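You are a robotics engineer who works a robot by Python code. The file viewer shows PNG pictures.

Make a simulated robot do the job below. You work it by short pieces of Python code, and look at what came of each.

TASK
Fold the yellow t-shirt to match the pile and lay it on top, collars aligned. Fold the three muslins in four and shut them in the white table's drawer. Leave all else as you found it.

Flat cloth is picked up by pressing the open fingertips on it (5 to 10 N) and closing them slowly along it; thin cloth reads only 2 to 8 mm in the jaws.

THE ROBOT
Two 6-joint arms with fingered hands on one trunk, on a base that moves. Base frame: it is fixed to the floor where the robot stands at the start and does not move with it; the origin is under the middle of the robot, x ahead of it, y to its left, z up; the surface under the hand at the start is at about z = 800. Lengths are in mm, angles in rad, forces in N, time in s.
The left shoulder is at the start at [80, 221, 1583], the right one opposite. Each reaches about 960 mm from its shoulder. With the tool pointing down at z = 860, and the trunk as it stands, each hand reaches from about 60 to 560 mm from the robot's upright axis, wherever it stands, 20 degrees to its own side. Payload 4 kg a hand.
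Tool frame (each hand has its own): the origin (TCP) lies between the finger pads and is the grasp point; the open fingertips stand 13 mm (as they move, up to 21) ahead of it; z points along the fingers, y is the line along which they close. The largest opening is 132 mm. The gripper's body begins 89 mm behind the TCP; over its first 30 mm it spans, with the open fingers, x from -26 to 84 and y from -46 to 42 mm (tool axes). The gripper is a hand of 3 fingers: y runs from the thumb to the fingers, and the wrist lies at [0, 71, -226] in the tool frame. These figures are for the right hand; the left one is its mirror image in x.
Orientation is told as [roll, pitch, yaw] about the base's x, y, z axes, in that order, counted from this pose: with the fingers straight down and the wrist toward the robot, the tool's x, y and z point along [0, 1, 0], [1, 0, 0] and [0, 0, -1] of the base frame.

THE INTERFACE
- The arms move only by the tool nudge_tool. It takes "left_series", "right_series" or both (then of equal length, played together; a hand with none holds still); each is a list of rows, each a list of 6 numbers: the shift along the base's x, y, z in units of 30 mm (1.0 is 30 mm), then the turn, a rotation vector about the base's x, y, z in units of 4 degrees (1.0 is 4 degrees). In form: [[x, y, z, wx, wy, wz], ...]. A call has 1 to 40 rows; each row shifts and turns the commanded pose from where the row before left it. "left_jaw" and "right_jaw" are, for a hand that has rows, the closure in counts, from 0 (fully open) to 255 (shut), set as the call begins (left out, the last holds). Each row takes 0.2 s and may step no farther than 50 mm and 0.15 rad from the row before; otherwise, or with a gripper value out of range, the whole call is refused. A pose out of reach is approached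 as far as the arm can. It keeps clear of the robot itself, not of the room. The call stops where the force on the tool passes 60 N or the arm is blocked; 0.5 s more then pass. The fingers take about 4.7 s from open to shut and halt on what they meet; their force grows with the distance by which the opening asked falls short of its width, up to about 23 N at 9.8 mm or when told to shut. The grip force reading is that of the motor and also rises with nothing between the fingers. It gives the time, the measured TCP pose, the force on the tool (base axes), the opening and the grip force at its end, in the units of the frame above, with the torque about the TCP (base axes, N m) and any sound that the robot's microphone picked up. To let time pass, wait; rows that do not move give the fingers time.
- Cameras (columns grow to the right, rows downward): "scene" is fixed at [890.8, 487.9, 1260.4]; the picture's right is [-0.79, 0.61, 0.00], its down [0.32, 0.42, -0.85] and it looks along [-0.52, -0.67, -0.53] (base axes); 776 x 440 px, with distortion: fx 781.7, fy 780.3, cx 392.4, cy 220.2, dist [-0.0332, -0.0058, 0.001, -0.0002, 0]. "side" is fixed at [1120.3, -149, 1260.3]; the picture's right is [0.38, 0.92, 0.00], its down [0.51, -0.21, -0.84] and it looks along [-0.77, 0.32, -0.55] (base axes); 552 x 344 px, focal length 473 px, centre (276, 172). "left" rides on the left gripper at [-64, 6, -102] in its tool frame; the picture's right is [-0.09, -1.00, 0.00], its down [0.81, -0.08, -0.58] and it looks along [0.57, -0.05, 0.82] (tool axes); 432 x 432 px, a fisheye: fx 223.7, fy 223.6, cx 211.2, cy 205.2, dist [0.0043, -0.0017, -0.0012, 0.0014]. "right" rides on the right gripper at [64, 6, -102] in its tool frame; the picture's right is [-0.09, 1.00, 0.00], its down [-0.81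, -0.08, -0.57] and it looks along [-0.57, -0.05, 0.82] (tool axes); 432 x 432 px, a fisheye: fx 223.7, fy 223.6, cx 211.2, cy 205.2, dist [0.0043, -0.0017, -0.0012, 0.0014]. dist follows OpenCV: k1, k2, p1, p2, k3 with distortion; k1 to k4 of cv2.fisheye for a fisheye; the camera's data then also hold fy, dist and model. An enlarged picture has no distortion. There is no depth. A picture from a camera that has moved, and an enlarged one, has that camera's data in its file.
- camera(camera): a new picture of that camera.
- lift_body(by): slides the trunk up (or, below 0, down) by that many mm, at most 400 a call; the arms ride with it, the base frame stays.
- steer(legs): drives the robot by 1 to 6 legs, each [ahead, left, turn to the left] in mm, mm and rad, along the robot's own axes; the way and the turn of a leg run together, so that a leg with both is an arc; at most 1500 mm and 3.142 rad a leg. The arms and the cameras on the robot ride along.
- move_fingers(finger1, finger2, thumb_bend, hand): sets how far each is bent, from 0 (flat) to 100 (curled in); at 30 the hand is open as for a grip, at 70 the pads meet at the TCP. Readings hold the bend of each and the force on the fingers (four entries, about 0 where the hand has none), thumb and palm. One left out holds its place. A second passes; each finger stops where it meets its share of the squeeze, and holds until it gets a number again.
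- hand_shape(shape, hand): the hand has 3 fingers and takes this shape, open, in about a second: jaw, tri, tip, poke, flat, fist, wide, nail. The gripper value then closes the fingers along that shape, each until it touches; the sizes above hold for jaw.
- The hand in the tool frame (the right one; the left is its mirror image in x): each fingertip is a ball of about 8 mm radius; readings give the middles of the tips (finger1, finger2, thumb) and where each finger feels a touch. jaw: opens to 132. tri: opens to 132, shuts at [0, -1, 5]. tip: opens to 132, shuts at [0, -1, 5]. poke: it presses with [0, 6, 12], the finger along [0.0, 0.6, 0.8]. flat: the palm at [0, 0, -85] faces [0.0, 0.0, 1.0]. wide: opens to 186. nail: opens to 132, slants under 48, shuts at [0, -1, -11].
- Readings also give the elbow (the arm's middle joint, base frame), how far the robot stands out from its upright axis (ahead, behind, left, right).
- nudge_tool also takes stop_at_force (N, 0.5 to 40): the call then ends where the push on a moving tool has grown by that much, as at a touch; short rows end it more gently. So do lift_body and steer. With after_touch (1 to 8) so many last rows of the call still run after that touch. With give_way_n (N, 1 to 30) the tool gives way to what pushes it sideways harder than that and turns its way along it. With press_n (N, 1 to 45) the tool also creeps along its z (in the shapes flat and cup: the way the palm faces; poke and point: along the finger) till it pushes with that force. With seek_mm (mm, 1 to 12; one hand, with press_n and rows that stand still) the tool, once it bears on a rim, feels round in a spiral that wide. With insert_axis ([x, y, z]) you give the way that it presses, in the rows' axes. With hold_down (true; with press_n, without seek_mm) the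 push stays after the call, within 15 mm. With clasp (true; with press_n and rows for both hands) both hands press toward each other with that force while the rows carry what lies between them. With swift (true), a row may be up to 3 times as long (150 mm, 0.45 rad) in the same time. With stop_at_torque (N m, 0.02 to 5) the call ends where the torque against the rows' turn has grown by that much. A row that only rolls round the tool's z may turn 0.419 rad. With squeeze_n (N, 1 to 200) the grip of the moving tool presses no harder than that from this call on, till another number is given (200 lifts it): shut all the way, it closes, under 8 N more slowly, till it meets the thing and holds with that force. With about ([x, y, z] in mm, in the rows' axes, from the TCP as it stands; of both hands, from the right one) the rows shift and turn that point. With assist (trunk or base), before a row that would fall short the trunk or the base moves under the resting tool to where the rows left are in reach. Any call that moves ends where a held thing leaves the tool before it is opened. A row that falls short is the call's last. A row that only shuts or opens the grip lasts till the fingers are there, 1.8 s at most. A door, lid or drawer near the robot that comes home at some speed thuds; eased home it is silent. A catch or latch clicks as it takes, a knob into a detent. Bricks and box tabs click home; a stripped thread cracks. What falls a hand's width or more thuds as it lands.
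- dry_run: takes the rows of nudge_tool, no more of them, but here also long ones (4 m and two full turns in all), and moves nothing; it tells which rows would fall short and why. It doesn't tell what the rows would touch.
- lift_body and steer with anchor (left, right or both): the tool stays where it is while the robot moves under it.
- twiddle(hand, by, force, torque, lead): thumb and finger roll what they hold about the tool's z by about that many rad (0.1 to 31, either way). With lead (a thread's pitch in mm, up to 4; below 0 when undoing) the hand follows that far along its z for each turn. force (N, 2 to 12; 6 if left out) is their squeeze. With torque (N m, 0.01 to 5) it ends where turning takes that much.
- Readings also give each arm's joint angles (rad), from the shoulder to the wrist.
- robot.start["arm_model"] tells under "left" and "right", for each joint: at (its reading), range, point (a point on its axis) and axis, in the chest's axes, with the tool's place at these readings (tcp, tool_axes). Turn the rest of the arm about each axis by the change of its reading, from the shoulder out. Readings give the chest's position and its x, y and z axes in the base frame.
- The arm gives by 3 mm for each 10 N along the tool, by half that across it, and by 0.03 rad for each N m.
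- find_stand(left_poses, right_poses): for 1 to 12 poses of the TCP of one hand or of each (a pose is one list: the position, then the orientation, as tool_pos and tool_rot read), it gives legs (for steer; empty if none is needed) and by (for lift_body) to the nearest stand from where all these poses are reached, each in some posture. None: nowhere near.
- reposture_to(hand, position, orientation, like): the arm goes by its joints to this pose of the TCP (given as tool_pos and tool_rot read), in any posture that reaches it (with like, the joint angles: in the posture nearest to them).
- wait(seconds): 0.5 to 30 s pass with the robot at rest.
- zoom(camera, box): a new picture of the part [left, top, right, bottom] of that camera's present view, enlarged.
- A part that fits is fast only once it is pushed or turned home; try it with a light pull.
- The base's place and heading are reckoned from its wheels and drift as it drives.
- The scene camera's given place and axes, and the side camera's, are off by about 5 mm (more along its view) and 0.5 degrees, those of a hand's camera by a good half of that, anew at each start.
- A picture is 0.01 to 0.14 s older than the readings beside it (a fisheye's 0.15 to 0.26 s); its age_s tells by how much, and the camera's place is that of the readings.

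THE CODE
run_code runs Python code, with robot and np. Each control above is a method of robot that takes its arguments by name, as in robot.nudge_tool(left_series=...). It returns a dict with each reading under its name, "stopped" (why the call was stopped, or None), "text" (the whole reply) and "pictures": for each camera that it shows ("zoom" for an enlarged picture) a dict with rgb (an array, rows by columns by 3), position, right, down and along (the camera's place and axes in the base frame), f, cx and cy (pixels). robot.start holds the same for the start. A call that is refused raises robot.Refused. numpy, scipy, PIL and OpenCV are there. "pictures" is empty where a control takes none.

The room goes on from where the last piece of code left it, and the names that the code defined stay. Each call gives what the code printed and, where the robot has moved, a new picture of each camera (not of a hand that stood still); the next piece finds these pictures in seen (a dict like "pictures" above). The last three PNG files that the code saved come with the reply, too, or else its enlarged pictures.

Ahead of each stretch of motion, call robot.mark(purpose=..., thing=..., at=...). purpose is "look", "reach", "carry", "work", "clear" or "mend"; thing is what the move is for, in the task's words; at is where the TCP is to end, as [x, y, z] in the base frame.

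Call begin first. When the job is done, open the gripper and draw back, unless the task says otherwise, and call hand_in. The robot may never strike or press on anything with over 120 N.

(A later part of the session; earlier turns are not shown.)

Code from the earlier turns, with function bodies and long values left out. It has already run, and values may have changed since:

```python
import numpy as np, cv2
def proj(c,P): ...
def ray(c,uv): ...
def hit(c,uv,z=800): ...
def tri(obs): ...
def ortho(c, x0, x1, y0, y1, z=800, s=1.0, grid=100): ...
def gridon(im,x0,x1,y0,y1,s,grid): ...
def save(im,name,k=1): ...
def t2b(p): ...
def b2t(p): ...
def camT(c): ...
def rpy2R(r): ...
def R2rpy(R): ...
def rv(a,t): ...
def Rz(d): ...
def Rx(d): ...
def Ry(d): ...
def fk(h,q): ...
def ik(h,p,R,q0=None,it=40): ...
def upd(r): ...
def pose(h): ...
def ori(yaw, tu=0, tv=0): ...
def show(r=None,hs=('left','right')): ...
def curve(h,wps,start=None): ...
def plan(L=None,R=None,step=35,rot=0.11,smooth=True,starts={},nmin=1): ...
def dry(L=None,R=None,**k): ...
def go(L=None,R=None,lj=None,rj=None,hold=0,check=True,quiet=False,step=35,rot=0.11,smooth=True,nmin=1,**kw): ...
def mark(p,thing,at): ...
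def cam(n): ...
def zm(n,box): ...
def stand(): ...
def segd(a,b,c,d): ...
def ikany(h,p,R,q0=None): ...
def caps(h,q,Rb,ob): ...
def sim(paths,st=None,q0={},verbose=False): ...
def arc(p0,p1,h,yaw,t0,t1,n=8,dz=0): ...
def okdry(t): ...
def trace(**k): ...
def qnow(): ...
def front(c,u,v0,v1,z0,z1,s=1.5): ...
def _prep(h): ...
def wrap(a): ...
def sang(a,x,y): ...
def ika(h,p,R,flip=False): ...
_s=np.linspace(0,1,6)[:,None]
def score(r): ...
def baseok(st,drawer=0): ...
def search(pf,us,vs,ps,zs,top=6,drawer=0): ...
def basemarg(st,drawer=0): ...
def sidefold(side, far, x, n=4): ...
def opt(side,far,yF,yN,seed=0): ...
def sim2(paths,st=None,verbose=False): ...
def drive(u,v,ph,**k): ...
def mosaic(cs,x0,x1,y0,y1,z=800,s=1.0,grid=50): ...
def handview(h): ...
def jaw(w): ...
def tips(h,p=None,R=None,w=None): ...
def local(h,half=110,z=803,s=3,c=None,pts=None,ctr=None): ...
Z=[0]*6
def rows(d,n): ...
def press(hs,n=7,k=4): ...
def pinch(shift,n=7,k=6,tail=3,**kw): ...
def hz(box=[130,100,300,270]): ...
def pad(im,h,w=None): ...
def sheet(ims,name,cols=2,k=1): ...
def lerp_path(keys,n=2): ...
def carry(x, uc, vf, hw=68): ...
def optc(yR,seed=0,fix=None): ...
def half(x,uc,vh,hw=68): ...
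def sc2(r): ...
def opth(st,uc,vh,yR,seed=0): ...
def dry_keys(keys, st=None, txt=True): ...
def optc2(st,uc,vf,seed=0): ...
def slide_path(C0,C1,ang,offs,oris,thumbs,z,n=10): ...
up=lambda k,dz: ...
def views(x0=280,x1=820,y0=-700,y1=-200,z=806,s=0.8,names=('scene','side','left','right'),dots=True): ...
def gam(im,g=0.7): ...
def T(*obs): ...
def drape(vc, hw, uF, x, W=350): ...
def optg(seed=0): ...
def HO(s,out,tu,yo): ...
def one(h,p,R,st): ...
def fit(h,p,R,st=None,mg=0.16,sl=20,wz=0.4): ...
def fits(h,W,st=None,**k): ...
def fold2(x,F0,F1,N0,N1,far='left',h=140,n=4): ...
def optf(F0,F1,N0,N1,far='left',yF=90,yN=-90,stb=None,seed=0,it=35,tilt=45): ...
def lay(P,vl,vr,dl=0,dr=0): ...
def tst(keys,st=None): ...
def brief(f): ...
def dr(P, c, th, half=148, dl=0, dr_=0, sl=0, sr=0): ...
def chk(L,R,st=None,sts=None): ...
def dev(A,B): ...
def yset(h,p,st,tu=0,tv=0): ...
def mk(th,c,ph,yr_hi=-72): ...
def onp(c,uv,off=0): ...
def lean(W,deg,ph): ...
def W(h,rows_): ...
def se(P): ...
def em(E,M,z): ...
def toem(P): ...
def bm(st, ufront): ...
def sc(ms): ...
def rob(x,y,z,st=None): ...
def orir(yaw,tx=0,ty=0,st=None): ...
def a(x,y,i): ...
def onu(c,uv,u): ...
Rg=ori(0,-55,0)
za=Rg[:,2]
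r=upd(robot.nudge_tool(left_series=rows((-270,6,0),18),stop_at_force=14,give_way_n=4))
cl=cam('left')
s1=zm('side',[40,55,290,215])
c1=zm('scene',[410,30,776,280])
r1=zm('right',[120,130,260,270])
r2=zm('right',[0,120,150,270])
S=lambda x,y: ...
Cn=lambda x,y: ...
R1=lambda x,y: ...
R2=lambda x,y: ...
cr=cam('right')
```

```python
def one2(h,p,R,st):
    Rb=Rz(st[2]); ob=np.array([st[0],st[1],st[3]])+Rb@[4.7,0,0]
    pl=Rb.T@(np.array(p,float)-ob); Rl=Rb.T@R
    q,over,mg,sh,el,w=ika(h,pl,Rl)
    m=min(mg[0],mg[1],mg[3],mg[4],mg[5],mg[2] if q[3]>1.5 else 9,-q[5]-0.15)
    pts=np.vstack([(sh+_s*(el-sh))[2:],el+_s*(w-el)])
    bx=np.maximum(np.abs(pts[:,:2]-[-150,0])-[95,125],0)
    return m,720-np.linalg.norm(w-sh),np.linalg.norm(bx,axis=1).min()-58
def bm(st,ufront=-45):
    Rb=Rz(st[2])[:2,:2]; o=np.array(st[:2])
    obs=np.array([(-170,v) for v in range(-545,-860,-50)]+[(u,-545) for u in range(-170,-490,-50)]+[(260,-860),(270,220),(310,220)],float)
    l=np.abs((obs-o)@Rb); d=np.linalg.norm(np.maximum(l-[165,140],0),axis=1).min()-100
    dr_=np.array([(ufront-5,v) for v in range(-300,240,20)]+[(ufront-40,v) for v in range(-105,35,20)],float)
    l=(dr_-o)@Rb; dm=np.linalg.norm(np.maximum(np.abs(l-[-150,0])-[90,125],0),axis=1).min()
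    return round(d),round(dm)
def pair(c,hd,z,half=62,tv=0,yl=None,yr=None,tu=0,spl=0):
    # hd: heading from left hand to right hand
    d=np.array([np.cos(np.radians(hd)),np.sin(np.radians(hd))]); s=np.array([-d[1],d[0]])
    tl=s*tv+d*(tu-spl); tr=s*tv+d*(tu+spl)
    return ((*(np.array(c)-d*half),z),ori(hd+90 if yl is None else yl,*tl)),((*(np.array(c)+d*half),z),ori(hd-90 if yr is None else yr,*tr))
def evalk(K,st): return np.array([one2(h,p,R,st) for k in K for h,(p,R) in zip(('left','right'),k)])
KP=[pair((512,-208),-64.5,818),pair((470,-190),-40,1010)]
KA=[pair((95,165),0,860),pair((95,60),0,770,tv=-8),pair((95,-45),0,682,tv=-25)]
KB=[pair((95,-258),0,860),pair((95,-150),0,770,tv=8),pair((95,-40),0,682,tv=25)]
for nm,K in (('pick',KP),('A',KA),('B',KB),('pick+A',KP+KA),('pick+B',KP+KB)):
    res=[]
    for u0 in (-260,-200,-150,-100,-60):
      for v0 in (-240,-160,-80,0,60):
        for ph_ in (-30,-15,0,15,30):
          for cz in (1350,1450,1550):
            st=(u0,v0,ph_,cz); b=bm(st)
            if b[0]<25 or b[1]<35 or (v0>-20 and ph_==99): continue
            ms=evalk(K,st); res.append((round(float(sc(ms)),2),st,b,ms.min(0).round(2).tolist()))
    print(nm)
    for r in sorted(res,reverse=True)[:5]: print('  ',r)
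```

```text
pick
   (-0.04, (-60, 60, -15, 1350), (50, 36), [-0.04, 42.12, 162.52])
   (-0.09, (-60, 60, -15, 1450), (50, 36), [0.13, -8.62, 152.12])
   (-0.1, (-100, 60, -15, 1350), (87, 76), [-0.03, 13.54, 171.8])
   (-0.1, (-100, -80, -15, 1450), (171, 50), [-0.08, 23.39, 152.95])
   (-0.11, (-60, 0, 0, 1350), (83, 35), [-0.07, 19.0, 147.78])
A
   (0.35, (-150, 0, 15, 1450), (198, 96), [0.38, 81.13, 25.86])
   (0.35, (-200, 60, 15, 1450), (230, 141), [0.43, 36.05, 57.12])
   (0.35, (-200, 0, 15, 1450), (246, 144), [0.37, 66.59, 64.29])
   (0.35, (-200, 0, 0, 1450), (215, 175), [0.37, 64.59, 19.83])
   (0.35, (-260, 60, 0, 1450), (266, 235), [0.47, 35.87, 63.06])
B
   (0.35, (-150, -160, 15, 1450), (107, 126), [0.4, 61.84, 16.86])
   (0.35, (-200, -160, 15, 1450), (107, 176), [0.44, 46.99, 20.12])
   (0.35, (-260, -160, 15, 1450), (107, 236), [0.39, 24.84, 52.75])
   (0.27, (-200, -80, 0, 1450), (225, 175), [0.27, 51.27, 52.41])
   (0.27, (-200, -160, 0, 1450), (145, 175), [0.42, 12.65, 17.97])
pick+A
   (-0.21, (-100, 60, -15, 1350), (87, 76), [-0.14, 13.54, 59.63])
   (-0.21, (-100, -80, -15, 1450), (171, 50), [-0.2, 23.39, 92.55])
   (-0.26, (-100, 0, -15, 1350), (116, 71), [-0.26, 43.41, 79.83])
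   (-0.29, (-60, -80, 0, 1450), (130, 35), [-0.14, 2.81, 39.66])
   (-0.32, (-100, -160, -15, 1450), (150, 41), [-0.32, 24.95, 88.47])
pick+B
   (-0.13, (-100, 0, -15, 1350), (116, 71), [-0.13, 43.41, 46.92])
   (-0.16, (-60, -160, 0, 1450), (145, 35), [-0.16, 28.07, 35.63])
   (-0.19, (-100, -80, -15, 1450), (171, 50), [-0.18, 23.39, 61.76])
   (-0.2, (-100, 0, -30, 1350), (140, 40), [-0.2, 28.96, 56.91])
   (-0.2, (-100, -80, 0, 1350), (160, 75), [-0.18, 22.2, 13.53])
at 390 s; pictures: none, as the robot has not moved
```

```python
def bm(st,ufront=-45):
    Rb=Rz(st[2])[:2,:2]; o=np.array(st[:2])
    obs=np.array([(-170,v) for v in range(-545,-860,-50)]+[(u,-545) for u in range(-170,-490,-50)]+[(260,-860),(270,220),(310,220)]+[(u,-935) for u in range(-200,400,50)],float)
    l=np.abs((obs-o)@Rb); d=np.linalg.norm(np.maximum(l-[165,140],0),axis=1).min()-100
    dr_=np.array([(ufront-5,v) for v in range(-300,240,20)]+[(ufront-40,v) for v in range(-105,35,20)]+[(u,-303) for u in range(-40,260,20)]+[(250,v) for v in range(-900,-300,20)],float)
    l=(dr_-o)@Rb; dm=np.linalg.norm(np.maximum(np.abs(l-[-150,0])-[90,125],0),axis=1).min()
    mc=o+Rb@[-150,0]
    if mc[0]>ufront and mc[1]>-300: dm=-1
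    return round(d),round(dm)
STS=[(u0,v0,p,cz) for u0 in (-140,-100,-70,-40,0,60,120,180) for v0 in range(-560,100,60) for p in (-45,-30,-15,0,15,30,45,60,75) for cz in (1300,1380,1460)]
STS=[s for s in STS if bm(s)[0]>25 and bm(s)[1]>35]; print(len(STS))
pF=(540,-264,818); pE=(485,-151,818)
for nm,(pl_,yl_,pr_,yr_) in {'R@F1':(pE,25.5,pF,-154.5),'R@F1 l205':(pE,205.5,pF,-154.5),'L@F1':(pF,205.5,pE,25.5),}.items():
    res=[]
    for st in STS:
        ms=np.array([one2('left',pl_,ori(yl_),st),one2('right',pr_,ori(yr_),st)]); res.append((round(float(sc(ms)),2),st,bm(st),ms.round(2).tolist()))
    print(nm)
    for r in sorted(res,reverse=True)[:6]: print('  ',r)
    for r in sorted([r for r in res if r[1][0]<-50],reverse=True)[:4]: print('   b',r)
```

```text
231
R@F1
   (0.26, (-70, -20, -15, 1460), (106, 36), [[0.32, 16.92, 178.09], [0.59, 47.66, 165.11]])
   (0.21, (-100, -80, -15, 1460), (171, 50), [[0.25, 18.08, 183.34], [0.5, 24.84, 172.39]])
   (0.19, (-70, 40, -15, 1380), (69, 46), [[0.19, 32.38, 177.25], [0.59, 87.37, 167.6]])
   (0.17, (-100, 40, -15, 1380), (95, 76), [[0.27, 10.93, 190.28], [0.61, 62.21, 178.18]])
   (0.16, (-70, -140, 0, 1460), (165, 45), [[0.27, 9.63, 178.95], [0.27, 91.19, 145.1]])
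   (0.16, (-100, -20, -15, 1460), (128, 65), [[0.44, -4.07, 195.84], [0.6, 23.93, 178.34]])
   b (0.26, (-70, -20, -15, 1460), (106, 36), [[0.32, 16.92, 178.09], [0.59, 47.66, 165.11]])
   b (0.21, (-100, -80, -15, 1460), (171, 50), [[0.25, 18.08, 183.34], [0.5, 24.84, 172.39]])
   b (0.19, (-70, 40, -15, 1380), (69, 46), [[0.19, 32.38, 177.25], [0.59, 87.37, 167.6]])
   b (0.17, (-100, 40, -15, 1380), (95, 76), [[0.27, 10.93, 190.28], [0.61, 62.21, 178.18]])
R@F1 l205
   (0.35, (180, -560, -15, 1380), (29, 74), [[0.38, 320.71, 39.11], [0.54, 57.33, 94.48]])
   (0.35, (-70, 40, 0, 1380), (80, 45), [[0.71, 28.45, 145.85], [0.6, 133.79, 155.0]])
   (0.35, (-70, 40, 0, 1300), (80, 45), [[0.51, 63.69, 144.13], [0.5, 175.8, 159.47]])
   (0.35, (-70, 40, -15, 1460), (69, 46), [[0.78, 32.59, 150.56], [0.71, 41.4, 172.97]])
   (0.35, (-70, 40, -15, 1380), (69, 46), [[0.56, 77.94, 145.7], [0.59, 87.37, 167.6]])
   (0.35, (-70, 40, -15, 1300), (69, 46), [[0.39, 116.06, 146.86], [0.49, 126.08, 169.66]])
   b (0.35, (-70, 40, 0, 1380), (80, 45), [[0.71, 28.45, 145.85], [0.6, 133.79, 155.0]])
   b (0.35, (-70, 40, 0, 1300), (80, 45), [[0.51, 63.69, 144.13], [0.5, 175.8, 159.47]])
   b (0.35, (-70, 40, -15, 1460), (69, 46), [[0.78, 32.59, 150.56], [0.71, 41.4, 172.97]])
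   b (0.35, (-70, 40, -15, 1380), (69, 46), [[0.56, 77.94, 145.7], [0.59, 87.37, 167.6]])
L@F1
   (0.17, (180, -500, 30, 1460), (61, 59), [[0.51, 183.09, 102.69], [0.21, 19.25, 149.45]])
   (0.06, (180, -440, 30, 1460), (91, 59), [[0.69, 176.9, 104.22], [0.06, 63.52, 134.24]])
   (0.06, (180, -560, 30, 1380), (39, 59), [[0.23, 242.0, 102.5], [0.13, 14.27, 158.82]])
   (0.06, (120, -440, 30, 1460), (39, 59), [[0.66, 137.72, 110.96], [0.06, 43.78, 147.94]])
   (0.02, (180, -500, 15, 1380), (85, 92), [[0.44, 283.5, 79.95], [0.08, 16.05, 141.8]])
   (-0.02, (180, -500, 15, 1460), (85, 92), [[0.54, 219.17, 80.17], [0.32, -25.53, 145.36]])
   b (-0.04, (-70, -140, 0, 1460), (165, 45), [[0.8, -9.39, 166.17], [0.19, -2.3, 185.31]])
   b (-0.13, (-100, -20, -15, 1380), (128, 65), [[0.88, -5.83, 184.51], [0.07, -5.57, 190.77]])
   b (-0.15, (-100, -200, 0, 1380), (105, 75), [[0.82, 42.39, 160.22], [0.06, -6.01, 189.67]])
   b (-0.16, (-70, -200, 0, 1460), (105, 45), [[0.87, 19.59, 157.16], [0.17, -24.41, 180.49]])
at 390 s; pictures: none, as the robot has not moved
```

```python
KG=[pair((455,-452),11,820,tv=8)]
STS=[(u0,v0,p,cz) for u0 in (-140,-110,-85,-60,-30) for v0 in range(-420,-100,30) for p in (-40,-30,-20,-10,0,10) for cz in (1300,1350,1400,1450)]
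STS=[s for s in STS if bm(s)[0]>20 and bm(s)[1]>35]; print(len(STS))
res=[]
for st in STS:
    ms=evalk(KG,st); res.append((round(float(sc(ms)),2),st,bm(st),ms.round(2).tolist()))
for r in sorted(res,reverse=True)[:10]: print(r)
cc=cam('scene'); c1=zm('scene',[0,220,290,420]); save(gam(c1['rgb']),'a.png',k=2)
```

```text
304
(0.35, (-30, -270, 0, 1450), (35, 40), [[0.71, 104.65, 117.07], [0.36, 102.1, 148.04]])
(0.35, (-60, -240, 0, 1450), (65, 36), [[0.67, 72.81, 125.33], [0.37, 78.73, 161.17]])
(0.35, (-60, -270, 0, 1450), (35, 53), [[0.72, 88.3, 123.27], [0.4, 78.83, 159.41]])
(0.35, (-85, -180, 0, 1450), (125, 60), [[0.53, 25.56, 138.06], [0.36, 54.65, 176.78]])
(0.35, (-85, -210, 0, 1450), (95, 60), [[0.61, 42.63, 134.42], [0.38, 57.46, 173.75]])
(0.35, (-85, -210, -10, 1450), (105, 38), [[0.65, 72.42, 132.9], [0.48, 26.15, 184.17]])
(0.35, (-85, -240, 0, 1450), (65, 61), [[0.67, 58.77, 131.61], [0.41, 58.93, 171.31]])
(0.35, (-85, -240, -10, 1450), (75, 37), [[0.7, 88.51, 129.54], [0.51, 27.09, 181.22]])
(0.35, (-85, -240, -10, 1400), (75, 37), [[0.63, 120.34, 128.13], [0.35, 54.48, 176.33]])
(0.35, (-85, -270, 0, 1450), (35, 72), [[0.72, 73.93, 129.27], [0.44, 59.03, 169.43]])
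at 390 s; pictures: a.png
```

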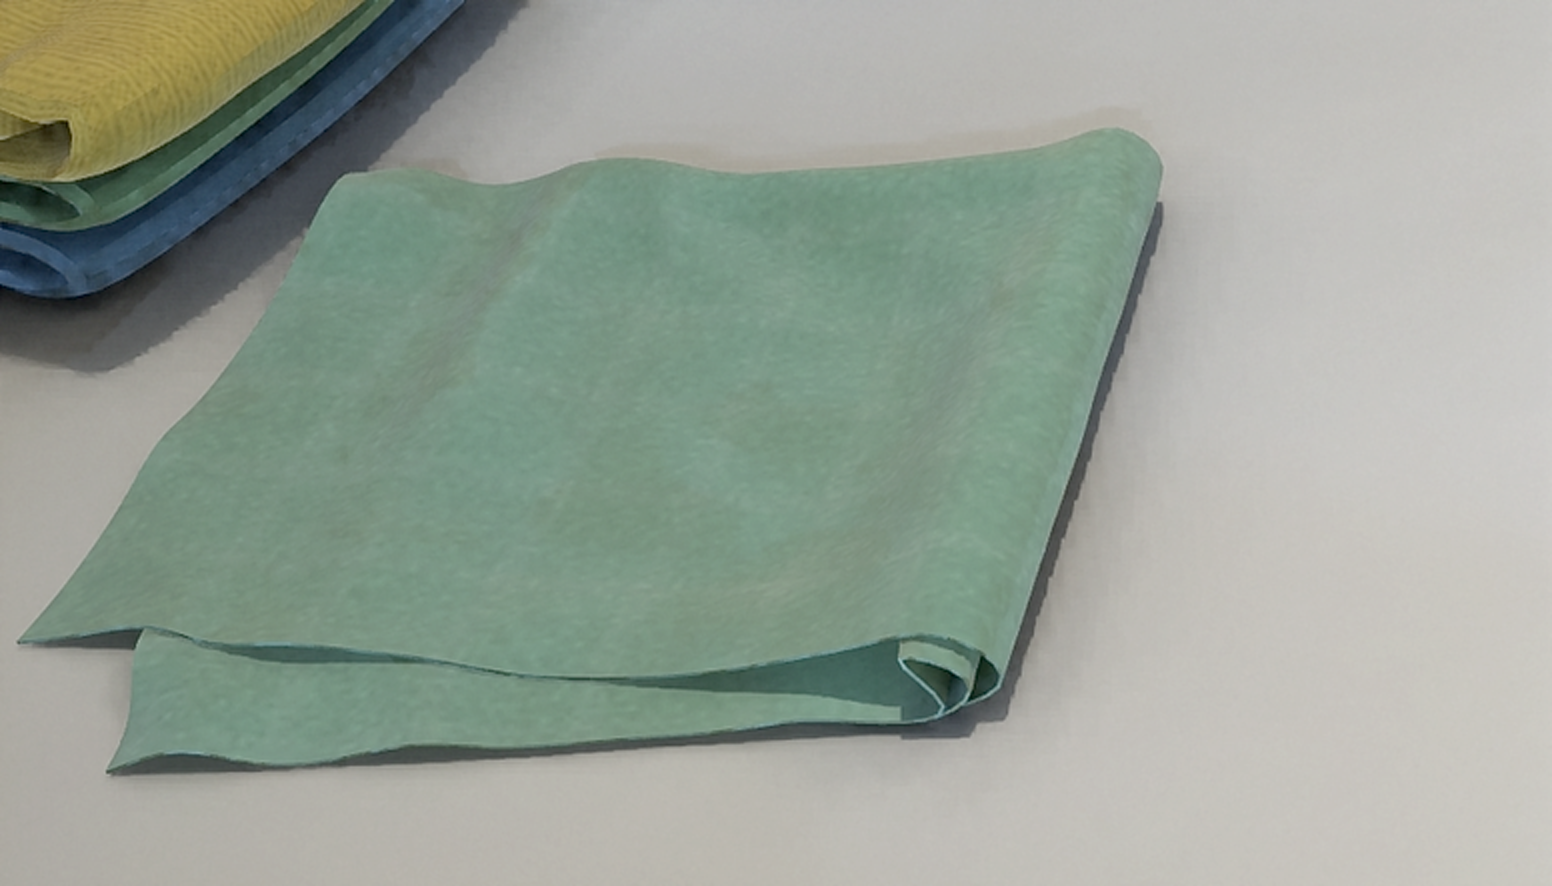

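```python
KB=[pair((100,-258),0,870),pair((100,-150),0,770,tv=8),pair((100,-45),0,682,tv=22)]
KG2=KG+[pair((440,-430),8,1010,tu=-10),pair((250,-330),4,1010,tu=-10)]
res=[]
for st in [(u0,v0,p,cz) for u0 in (-170,-150,-130,-110,-90) for v0 in range(-280,-120,25) for p in (-10,-5,0,5,10,15) for cz in (1400,1440,1480)]:
    b=bm(st)
    if b[0]<25 or b[1]<35: continue
    m1=evalk(KG2,st); m2=evalk(KB,st); res.append((round(float(min(sc(m1),sc(m2))),2),st,b,m1.min(0).round(2).tolist(),m2.min(0).round(2).tolist()))
for r in sorted(res,reverse=True)[:10]: print(r)
```

```text
(0.07, (-170, -255, 5, 1400), (36, 159), [0.07, 25.49, 108.75], [0.08, 25.28, 4.46])
(0.06, (-110, -205, -5, 1440), (104, 74), [0.07, 27.14, 103.7], [0.06, 25.22, 17.2])
(0.05, (-90, -205, 0, 1480), (100, 65), [0.09, 18.32, 82.33], [0.16, 8.65, 13.35])
(0.04, (-90, -230, 5, 1480), (62, 76), [0.1, 17.3, 71.17], [0.18, 3.13, 10.1])
(0.04, (-110, -255, 10, 1440), (25, 111), [0.04, 27.8, 86.38], [0.1, 24.11, 1.78])
(0.03, (-110, -180, -5, 1440), (129, 74), [0.05, 25.03, 103.43], [0.11, 39.53, -7.62])
(0.03, (-110, -230, 0, 1440), (75, 85), [0.07, 44.24, 103.66], [0.06, 19.64, 5.7])
(0.02, (-90, -205, 0, 1440), (100, 65), [0.02, 43.1, 95.69], [0.08, 39.85, -0.46])
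(0.02, (-90, -205, -5, 1440), (106, 55), [0.05, 43.58, 103.35], [0.02, 31.05, 41.23])
(0.02, (-90, -230, 0, 1440), (75, 65), [0.05, 56.82, 98.63], [0.02, 24.86, 19.21])
at 390 s; pictures: none, as the robot has not moved
```

```python
mark('clear','drawer',(-110,-45,760))
upd(robot.nudge_tool(left_series=rows((2,0,0),1)+[Z]*4,left_jaw=jaw(34)))
stG=(-105,-208,-2,1445); st=stand()
def retarget(k,stA,stB):
    # pose that is k at stand stA, expressed for the same robot-frame pose at stand stB
    Rr=Rz(stB[2]-stA[2]); p=Rr@(np.array(k[0],float)-[stA[0],stA[1],stA[3]])+[stB[0],stB[1],stB[3]]
    return (p,Rr@k[1])
kl,kr=pair((455,-448),11,905,half=66,tv=6,tu=-4)
kl,kr=retarget(kl,stG,st),retarget(kr,stG,st)
pl=pose('left')[0]; pr,Rr=pose('right')
L=[(pl-38*za,Rg),((-112,-45,790),ori(10,-52,0)),((-50,-90,880),ori(45,-35,0)),((90,-230,915),ori(90,-15,5)),kl]
R=[(pr+[20,-5,5],Rr),((170,-305,925),ori(-82,-3,8)),((240,-320,935),ori(-80,-5,6)),((305,-325,925),ori(-76,-5,6)),kr]
L2,R2,r=chk(L,R); print(r,dev(L,L2),dev(R,R2)); print(kl[0],kr[0])
```

```text
fit l [-104.  -41.  719.] [-2.  6. -0.]
  fit l [-112  -45  790] [-2.  2. -4.]
{'slack': 91, 'marg': 0.15, 'gap': -23, 'body': -4, 'vmin': -454, 'zlow': 715} [6, 4, 0, 0, 0] [0, 1, 2, 0, 0]
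[ 213.07418567 -372.06500522  904.8       ] [ 338.73699861 -331.65637441  904.8       ]
at 391 s; pictures: scene, left, side
```

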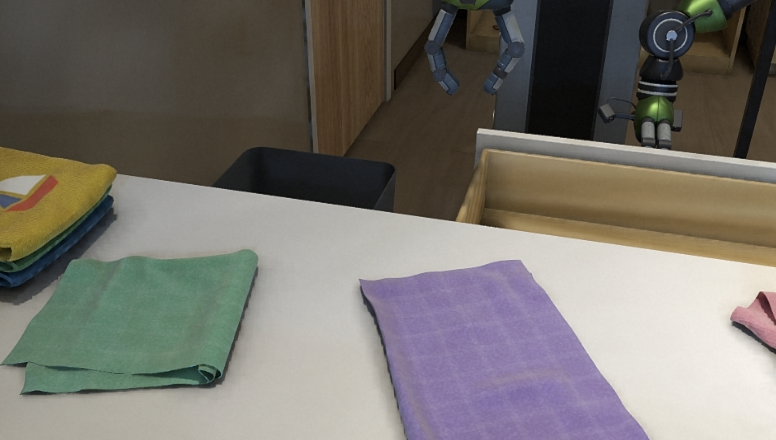

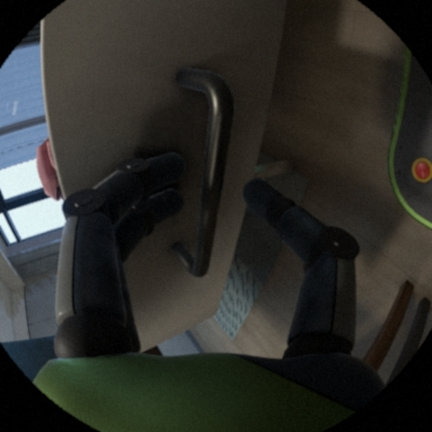

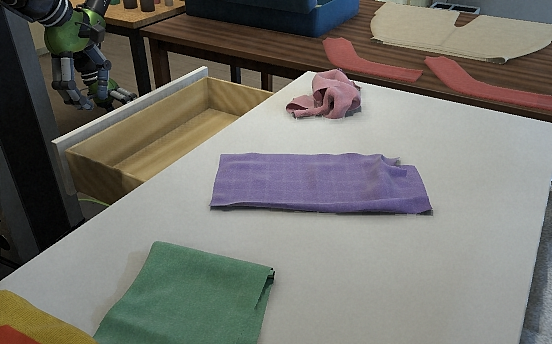

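```python
def simk(K,st): return sim2({'left':[k[0] for k in K],'right':[k[1] for k in K]},st)
def pair2(c,hd,z,half,tl,tr,dyl=0,dyr=0):
    d=np.array([np.cos(np.radians(hd)),np.sin(np.radians(hd))]); s=np.array([-d[1],d[0]])
    return ((*(np.array(c)-d*half),z),ori(hd+90+dyl,*(d*tl[0]+s*tl[1]))),((*(np.array(c)+d*half),z),ori(hd-90+dyr,*(d*tr[0]+s*tr[1])))
for tl,tr in [((0,8),(0,8)),((0,12),(0,6)),((-3,15),(2,6))]:
    print(tl,tr,simk([pair2((455,-452),11,820,66,tl,tr)],stG))
print(simk([pair2((100,-258),0,860,66,(-3,5),(0,-5))],stG),simk([pair2((100,-45),0,682,66,(0,24),(0,20))],stG))
kl,kr=pair2((455,-446),11,905,69,(-4,14),(0,4))
kl,kr=retarget(kl,stG,st),retarget(kr,stG,st)
L[-1]=kl; R[-1]=kr; L[-2]=((90,-220,915),ori(90,-15,10))
L2,R2,r=chk(L,R); print(r,dev(L,L2),dev(R,R2)); print(dry(L2,R2)['text'][:300])
```

```text
(0, 8) (0, 8) {'slack': 35, 'marg': 0.44, 'gap': -10, 'body': 62, 'vmin': -539, 'zlow': 886}
(0, 12) (0, 6) {'slack': 32, 'marg': 0.43, 'gap': -8, 'body': 61, 'vmin': -547, 'zlow': 884}
(-3, 15) (2, 6) {'slack': 26, 'marg': 0.43, 'gap': 3, 'body': 58, 'vmin': -546, 'zlow': 883}
{'slack': 295, 'marg': 0.16, 'gap': 0, 'body': 22, 'vmin': -536, 'zlow': 926} {'slack': 31, 'marg': 0.05, 'gap': -8, 'body': -55, 'vmin': -486, 'zlow': 739}
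  fit l [-104.  -41.  719.] [-2.  6. -0.]
  fit l [-112  -45  790] [-2.  2. -4.]
{'slack': 72, 'marg': 0.15, 'gap': 7, 'body': -4, 'vmin': -454, 'zlow': 715} [6, 4, 0, 0, 0] [0, 1, 2, 0, 0]
24 rows; every row is in reach
left fingertips at the last pose, as now bent (base frame): [[380.0, -146.0, 895.0], [366.0, -165.0, 893.0], [413.0, -184.0, 907.0]]
right fingertips at the last pose, as now bent (base frame): [[497.0, -61.0, 900.0], [483.0, -80.0, 901.0], [452.0, -43.0, 899.0]]
every row is in reach
left fingertips at the last pose, as now bent (base frame): [[380.0, -146.0, 895.0], [366.0, -165.0, 893.0], [413.0, -184.0, 907.0]]
right fingertips at the last pose, as now bent (base frame): [[497.0, -61.0, 900.0], [483.0, -80.0, 901.0], [452.0, -43.0, 899.0]]
at 391 s; pictures: scene, side
```

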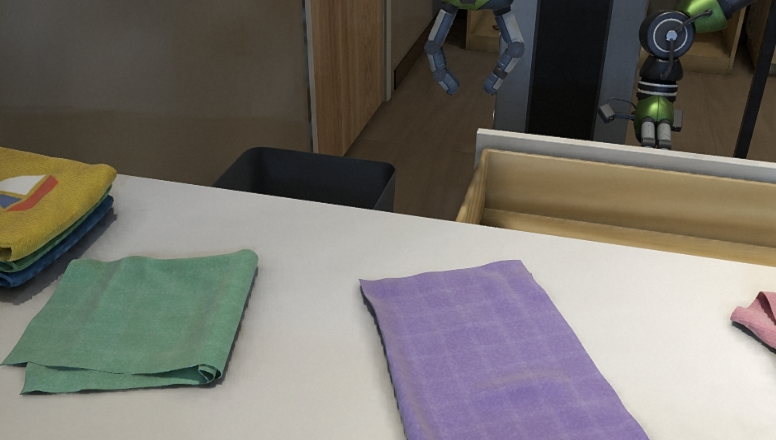

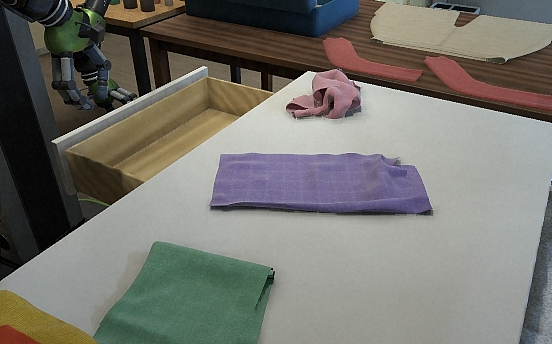

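```python
mark('reach','green muslin',(455,-446,905))
go(L2,R2,lj=jaw(34),rj=jaw(34))
drive(*stG[:3])
sheet([gam(local('left',half=130,z=812,s=3,ctr=(430,-480))),gam(local('right',half=130,z=812,s=3,ctr=(500,-480)))],'a.png',cols=2)
```

```text
l [ 210.3 -370.7  905.1] rpy [ -4.  14. 107.] F [ 0.5  0.9 -0.4] w 34.3 g 0.0 ff [0.0, 0.0, 0.0, 0.0, 0.1]
r [ 341.7 -329.5  904.6] rpy [  0.  -4. -72.] F [-0.6 -0.1 -0.3] w 33.5 g 0.0 ff [0.1, 0.0, 0.1, 0.0, 0.0]
t 396.6 base [-309. -180.] 4.8 chest z 1444.8 
l [ 387.7 -461.4  904.3] rpy [ -4.  14. 100.] F [ 0.8  1.2 -0.5] w 34.3 g 0.1 ff [0.0, 0.0, 0.0, 0.0, 0.1]
r [ 523.1 -435.9  903.3] rpy [  0.  -4. -79.] F [-1.   0.1 -0.1] w 33.5 g 0.0 ff [0.0, 0.0, 0.0, 0.0, 0.1]
t 398.9 base [ -97. -207.] -2.2 chest z 1444.8
at 399 s; pictures: scene, right, left, side, a.png
```

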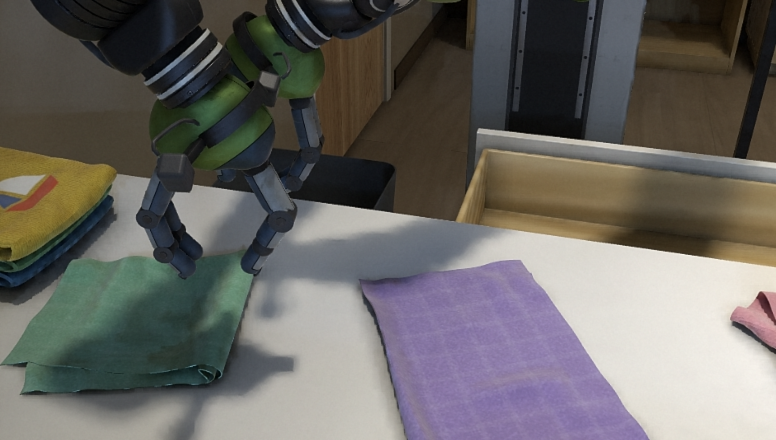

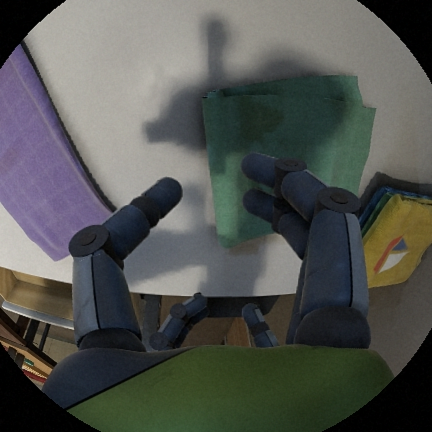

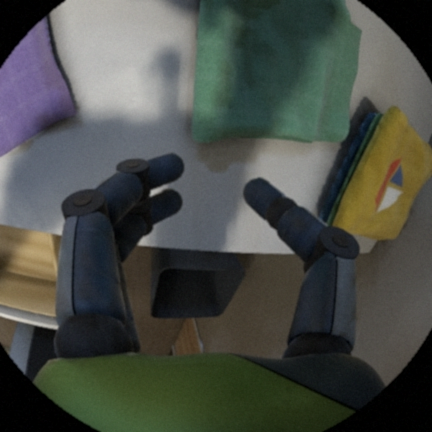

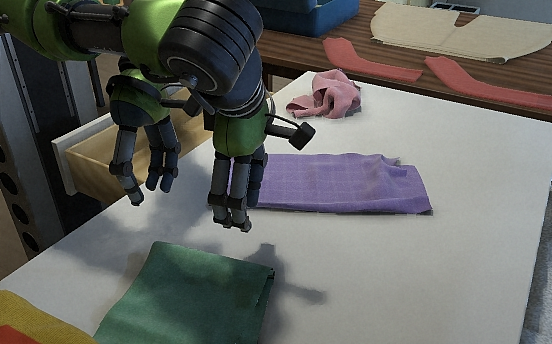

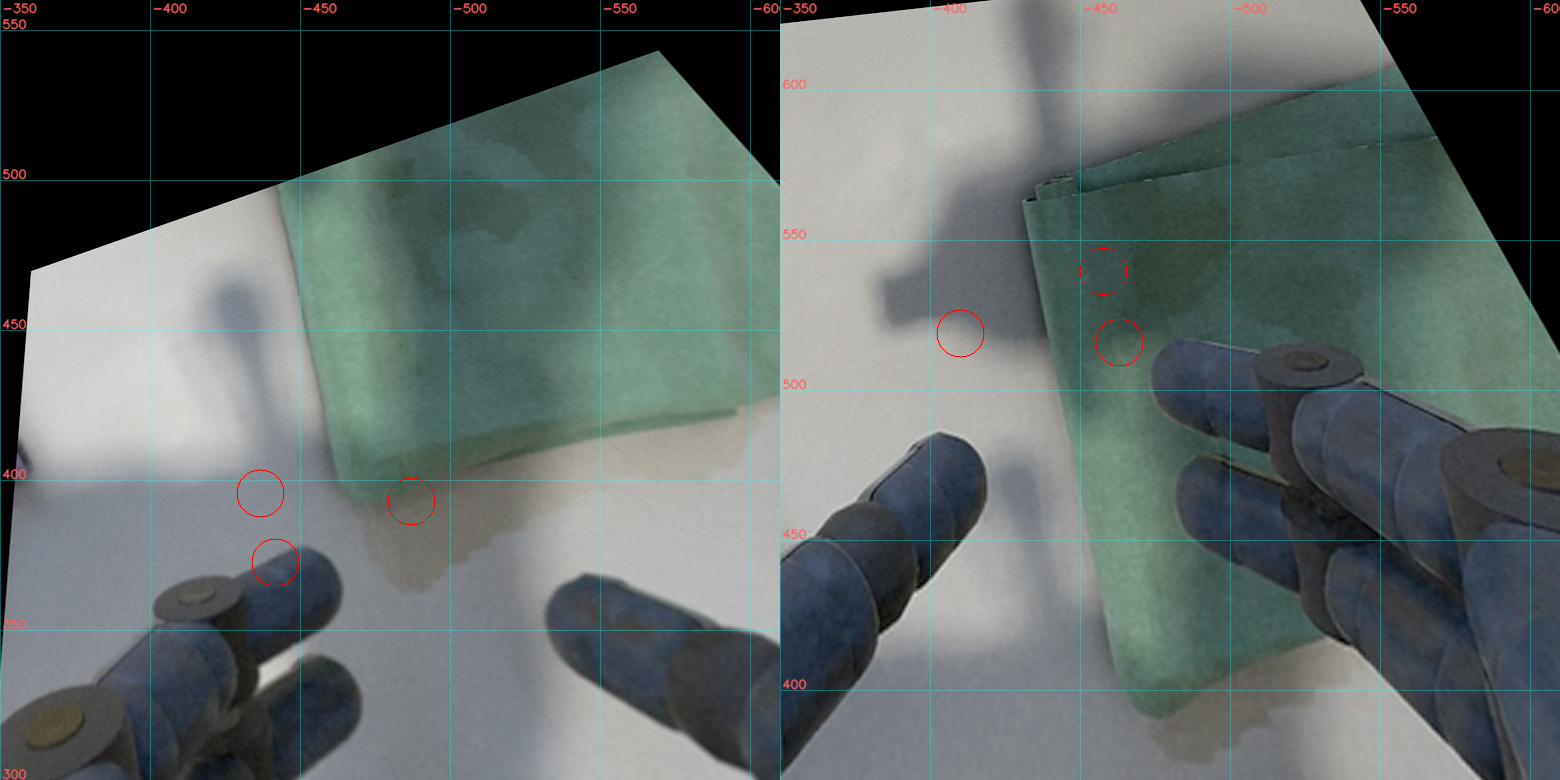

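```python
r1=zm('right',[190,60,390,260]); l1=zm('left',[180,0,380,200])
sheet([gam(ortho(r1,360,660,-680,-400,z=808,s=2.6,grid=50)),gam(ortho(l1,360,660,-680,-400,z=808,s=2.6,grid=50))],'a.png',cols=2)
cl=cam('left'); cr=cam('right')
print('drawer',hit(cl,(56,262),750),'edge',hit(cl,(150,249),800),hit(cl,(300,252),800))
```

```text
drawer [ 155.27165476 -294.72798416  750.        ] edge [ 250.99848203 -446.11912858  800.        ] [ 252.31616384 -682.5780116   800.        ]
at 399 s; pictures: a.png
```

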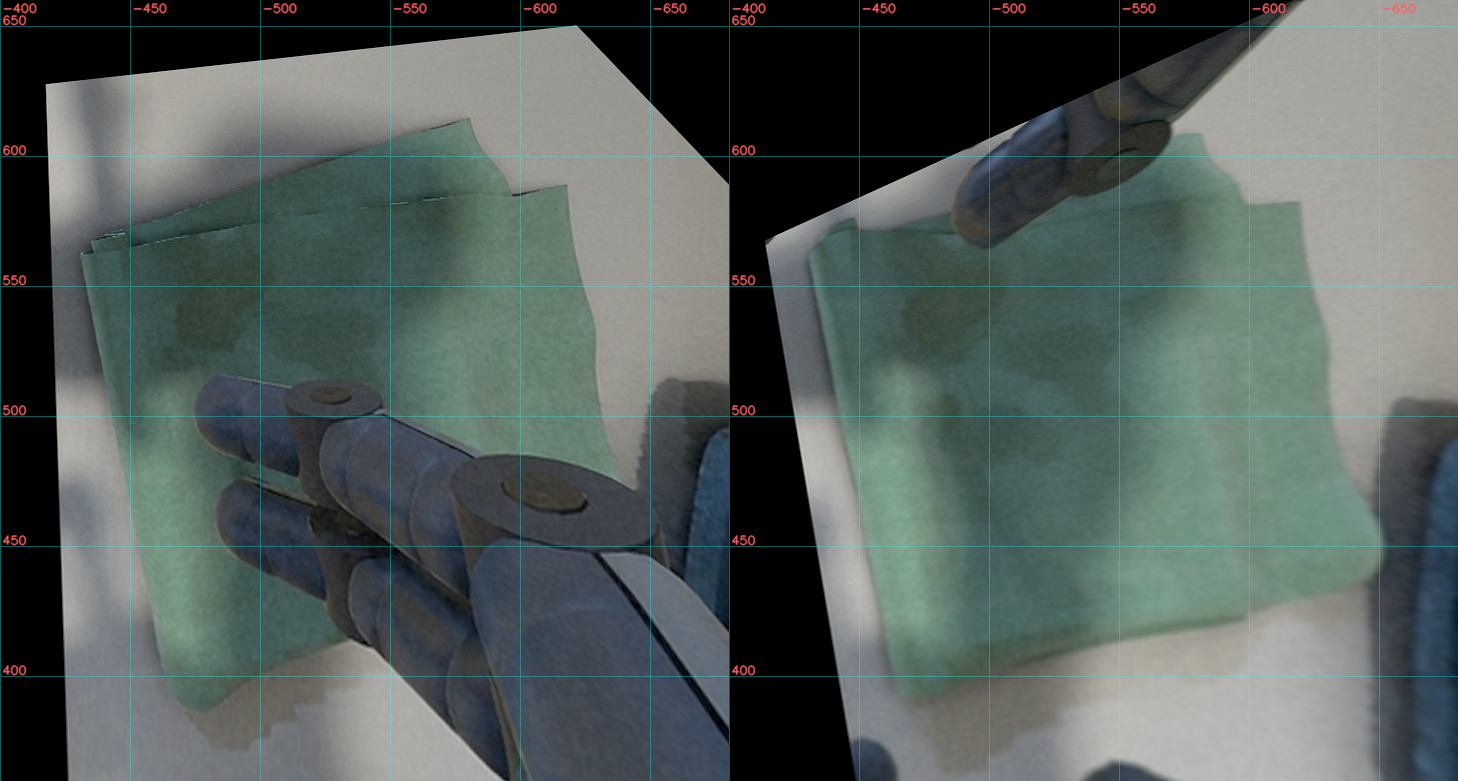

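```python
no=np.array([-0.19,0.982]); 
pl=np.array([418,-459])+no*(11-30); pr=np.array([541,-435])+no*(11-24)
Rl=ori(101,*(no*6)); Rr=ori(-79,*(no*7))
L=[((pl[0]-3,pl[1]+3,860),ori(101,-3,9)),((*pl,828),Rl)]; R=[((pr[0]-3,pr[1]+3,860),Rr),((*pr,828),Rr)]
L2,R2,r=chk(L,R); print(r,dev(L,L2),dev(R,R2))
go(L2,R2,lj=jaw(44),rj=jaw(32),step=20)
print(tips('left').round(1),tips('right').round(1))
sheet([gam(local('left',half=70,z=810,s=4)),gam(local('right',half=70,z=810,s=4)),gam(zm('scene',[120,200,330,400])['rgb'])],'a.png',cols=3)
```

```text
{'slack': 22, 'marg': 0.18, 'gap': -17, 'body': 54, 'vmin': -552, 'zlow': 894} [0, 0] [0, 0]
l [ 420.2 -477.4  828.8] rpy [  0.   6. 101.] F [0.6 0.7 0.2] w 43.7 g 0.0 ff [0.0, 0.1, 0.0, 0.0, 0.0]
r [ 542.  -447.   829.2] rpy [  0.  -7. -79.] F [-0.8 -0.1 -0.1] w 32.0 g 0.1 ff [0.0, 0.1, 0.0, 0.0, 0.0]
t 401.1 base [ -97. -207.] -2.2 chest z 1444.8 
[[ 426.6 -446.3  820.9]
 [ 402.9 -451.7  821. ]
 [ 426.4 -508.   828.4]] [[ 558.7 -469.2  825.6]
 [ 534.9 -473.1  827.9]
 [ 537.9 -422.4  821.2]]
at 401 s; pictures: scene, right, left, side, a.png
```

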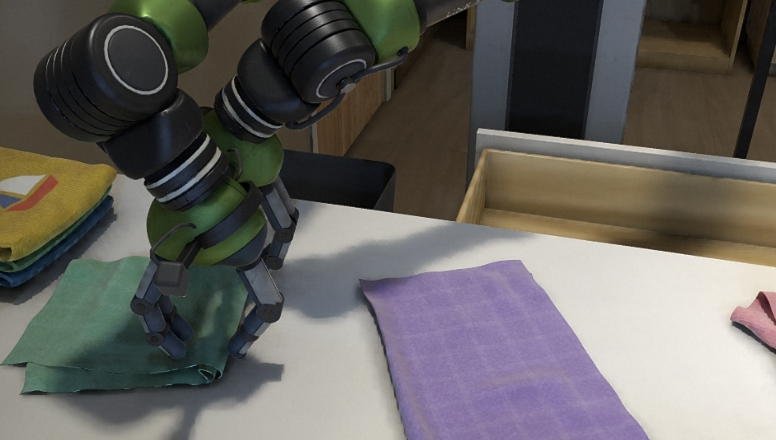

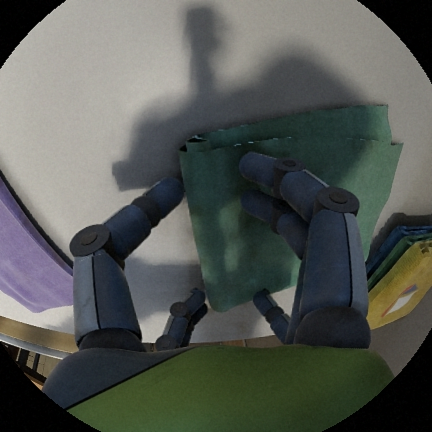

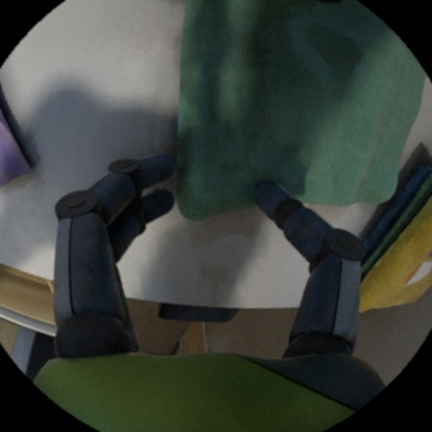

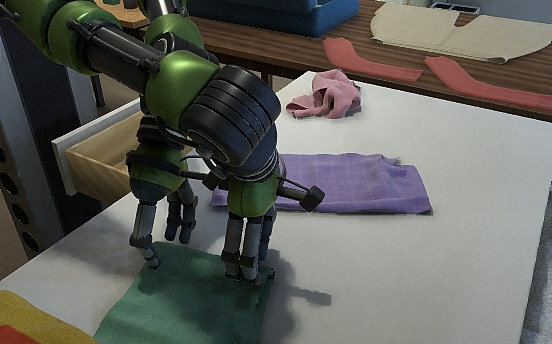

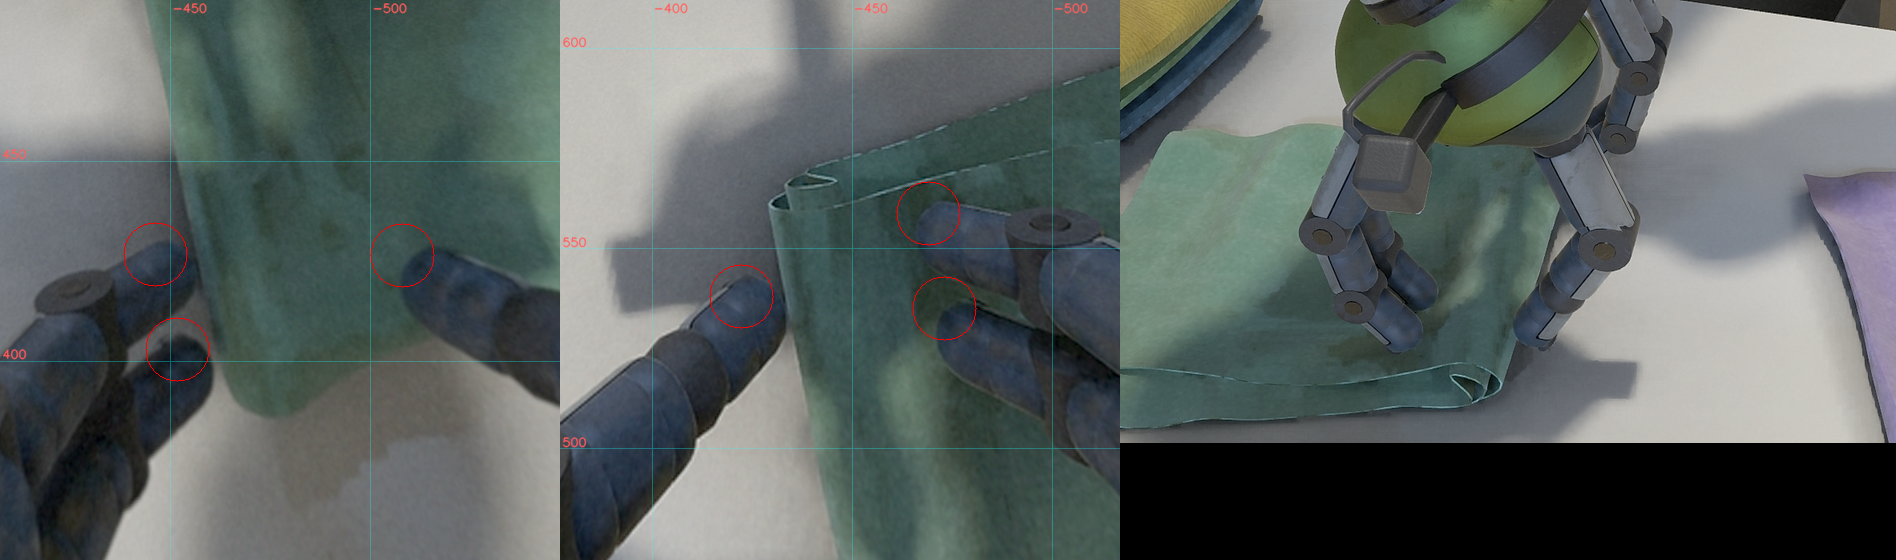

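```python
pl,Rl=pose('left'); pr,Rr=pose('right')
go([(pl+[1,0,-8.3],Rl)],[(pr+[-1,0,-8.5],Rr)],step=10,quiet=True)
upd(robot.nudge_tool(left_series=rows((*(no*11),-2),6)+[Z]*6,right_series=rows((*(no*7),-2),6)+[Z]*6,left_jaw=255,right_jaw=255)); show()
pl,Rl=pose('left'); pr,Rr=pose('right')
mark('carry','green muslin',(100,-45,682))
go([(pl+[0,-3,45],Rl)],[(pr+[0,-3,45],Rr)],step=15)
save(gam(zm('scene',[0,150,330,420])['rgb']),'a.png',k=2)
```

```text
l [ 418.4 -465.5  819. ] rpy [  0.   6. 101.] F [1.5 1.2 1.4] w 0.0 g 23.0 ff [0.0, 0.0, 0.0, 0.0, 0.0]
r [ 539.7 -439.9  819.1] rpy [  0.  -7. -79.] F [-1.4 -0.5  1.2] w 3.4 g 22.9 ff [0.0, 0.0, 0.1, 0.0, 0.0]
t 405.1 base [ -97. -207.] -2.2 chest z 1444.8 
l [ 418.5 -468.1  863.4] rpy [ -0.   6. 101.] F [ 1.   0.9 -0.4] w 0.0 g 22.3 ff [0.0, 0.1, 0.0, 0.1, 0.0]
r [ 539.6 -442.6  864. ] rpy [  0.  -7. -79.] F [-1.5 -0.2 -0.5] w 3.4 g 23.1 ff [0.1, 0.0, 0.0, 0.0, 0.0]
t 406.4 base [ -97. -207.] -2.2 chest z 1444.8
at 406 s; pictures: scene, right, left, side, a.png
```

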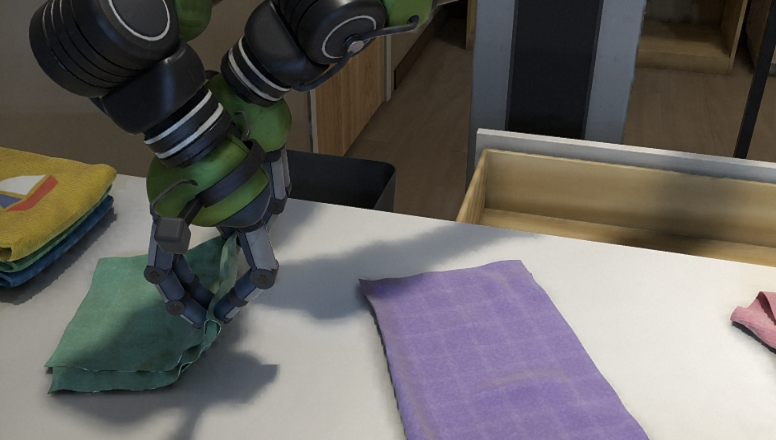

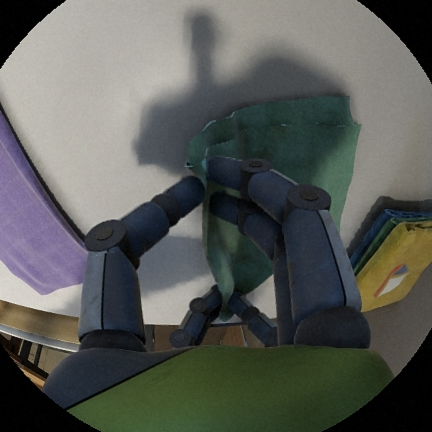

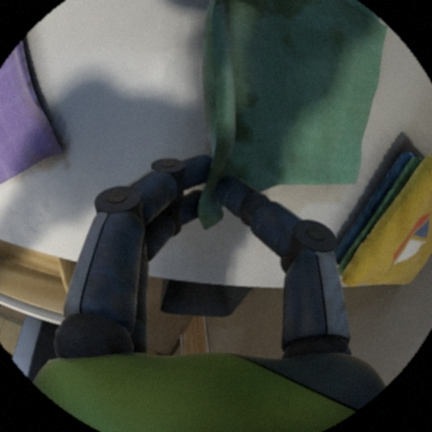

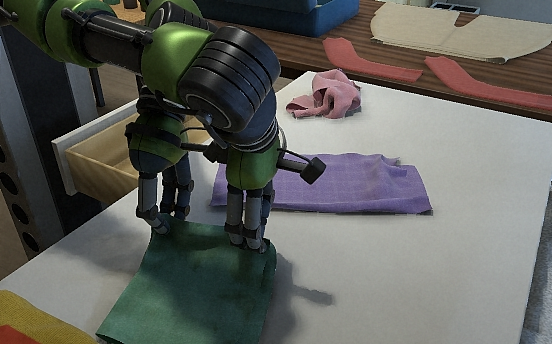

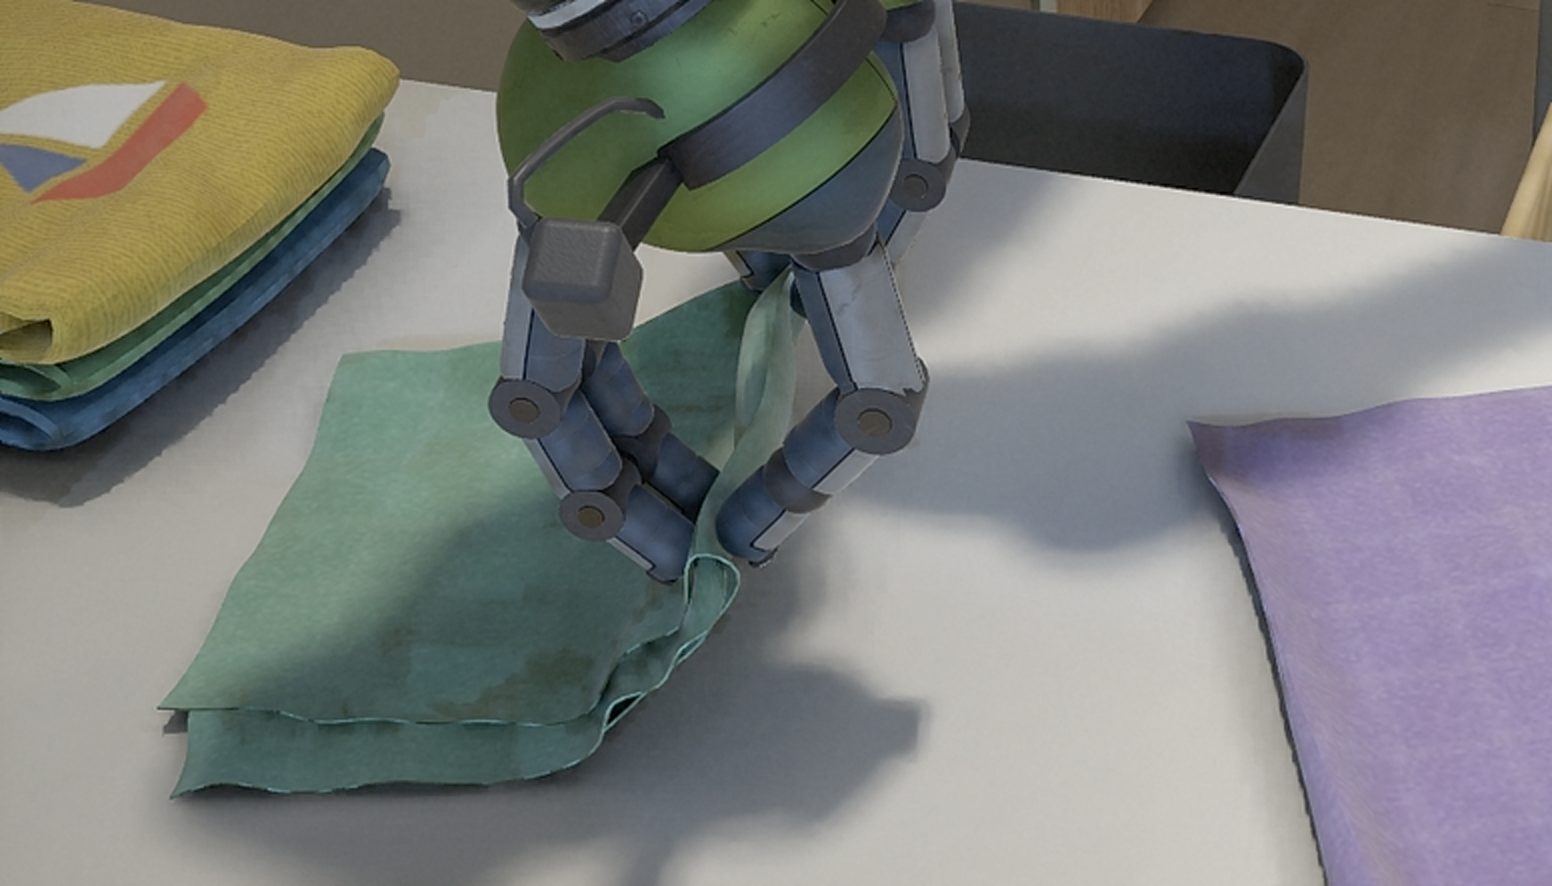

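```python
sheet([gam(zm('scene',[150,300,250,400])['rgb']),gam(gam(zm('right',[160,90,270,200])['rgb']))],'a.png',cols=2,k=1.8)
```

```text
at 406 s; pictures: none, as the robot has not moved
```

```python
z1=zm('scene',[148,298,252,402]); z2=zm('right',[158,88,272,202])
sheet([gam(z1['rgb']),gam(gam(z2['rgb']))],'z.png',cols=2,k=1.8)
```

```text
at 406 s; pictures: none, as the robot has not moved
```

```python
import os
print(z1['rgb'].shape,z2['rgb'].shape,os.getcwd(),[(f,os.path.getsize(f)) for f in ('a.png','z.png') if os.path.exists(f)])
save(gam(z1['rgb']),'b.png',k=1.8)
save(gam(gam(z2['rgb'])),'c.png',k=1.8)
```

```text
(443, 776, 3) (432, 432, 3) /workdir/runs/start0 [('a.png', 1542193), ('z.png', 1527854)]
at 406 s; pictures: b.png, c.png
```

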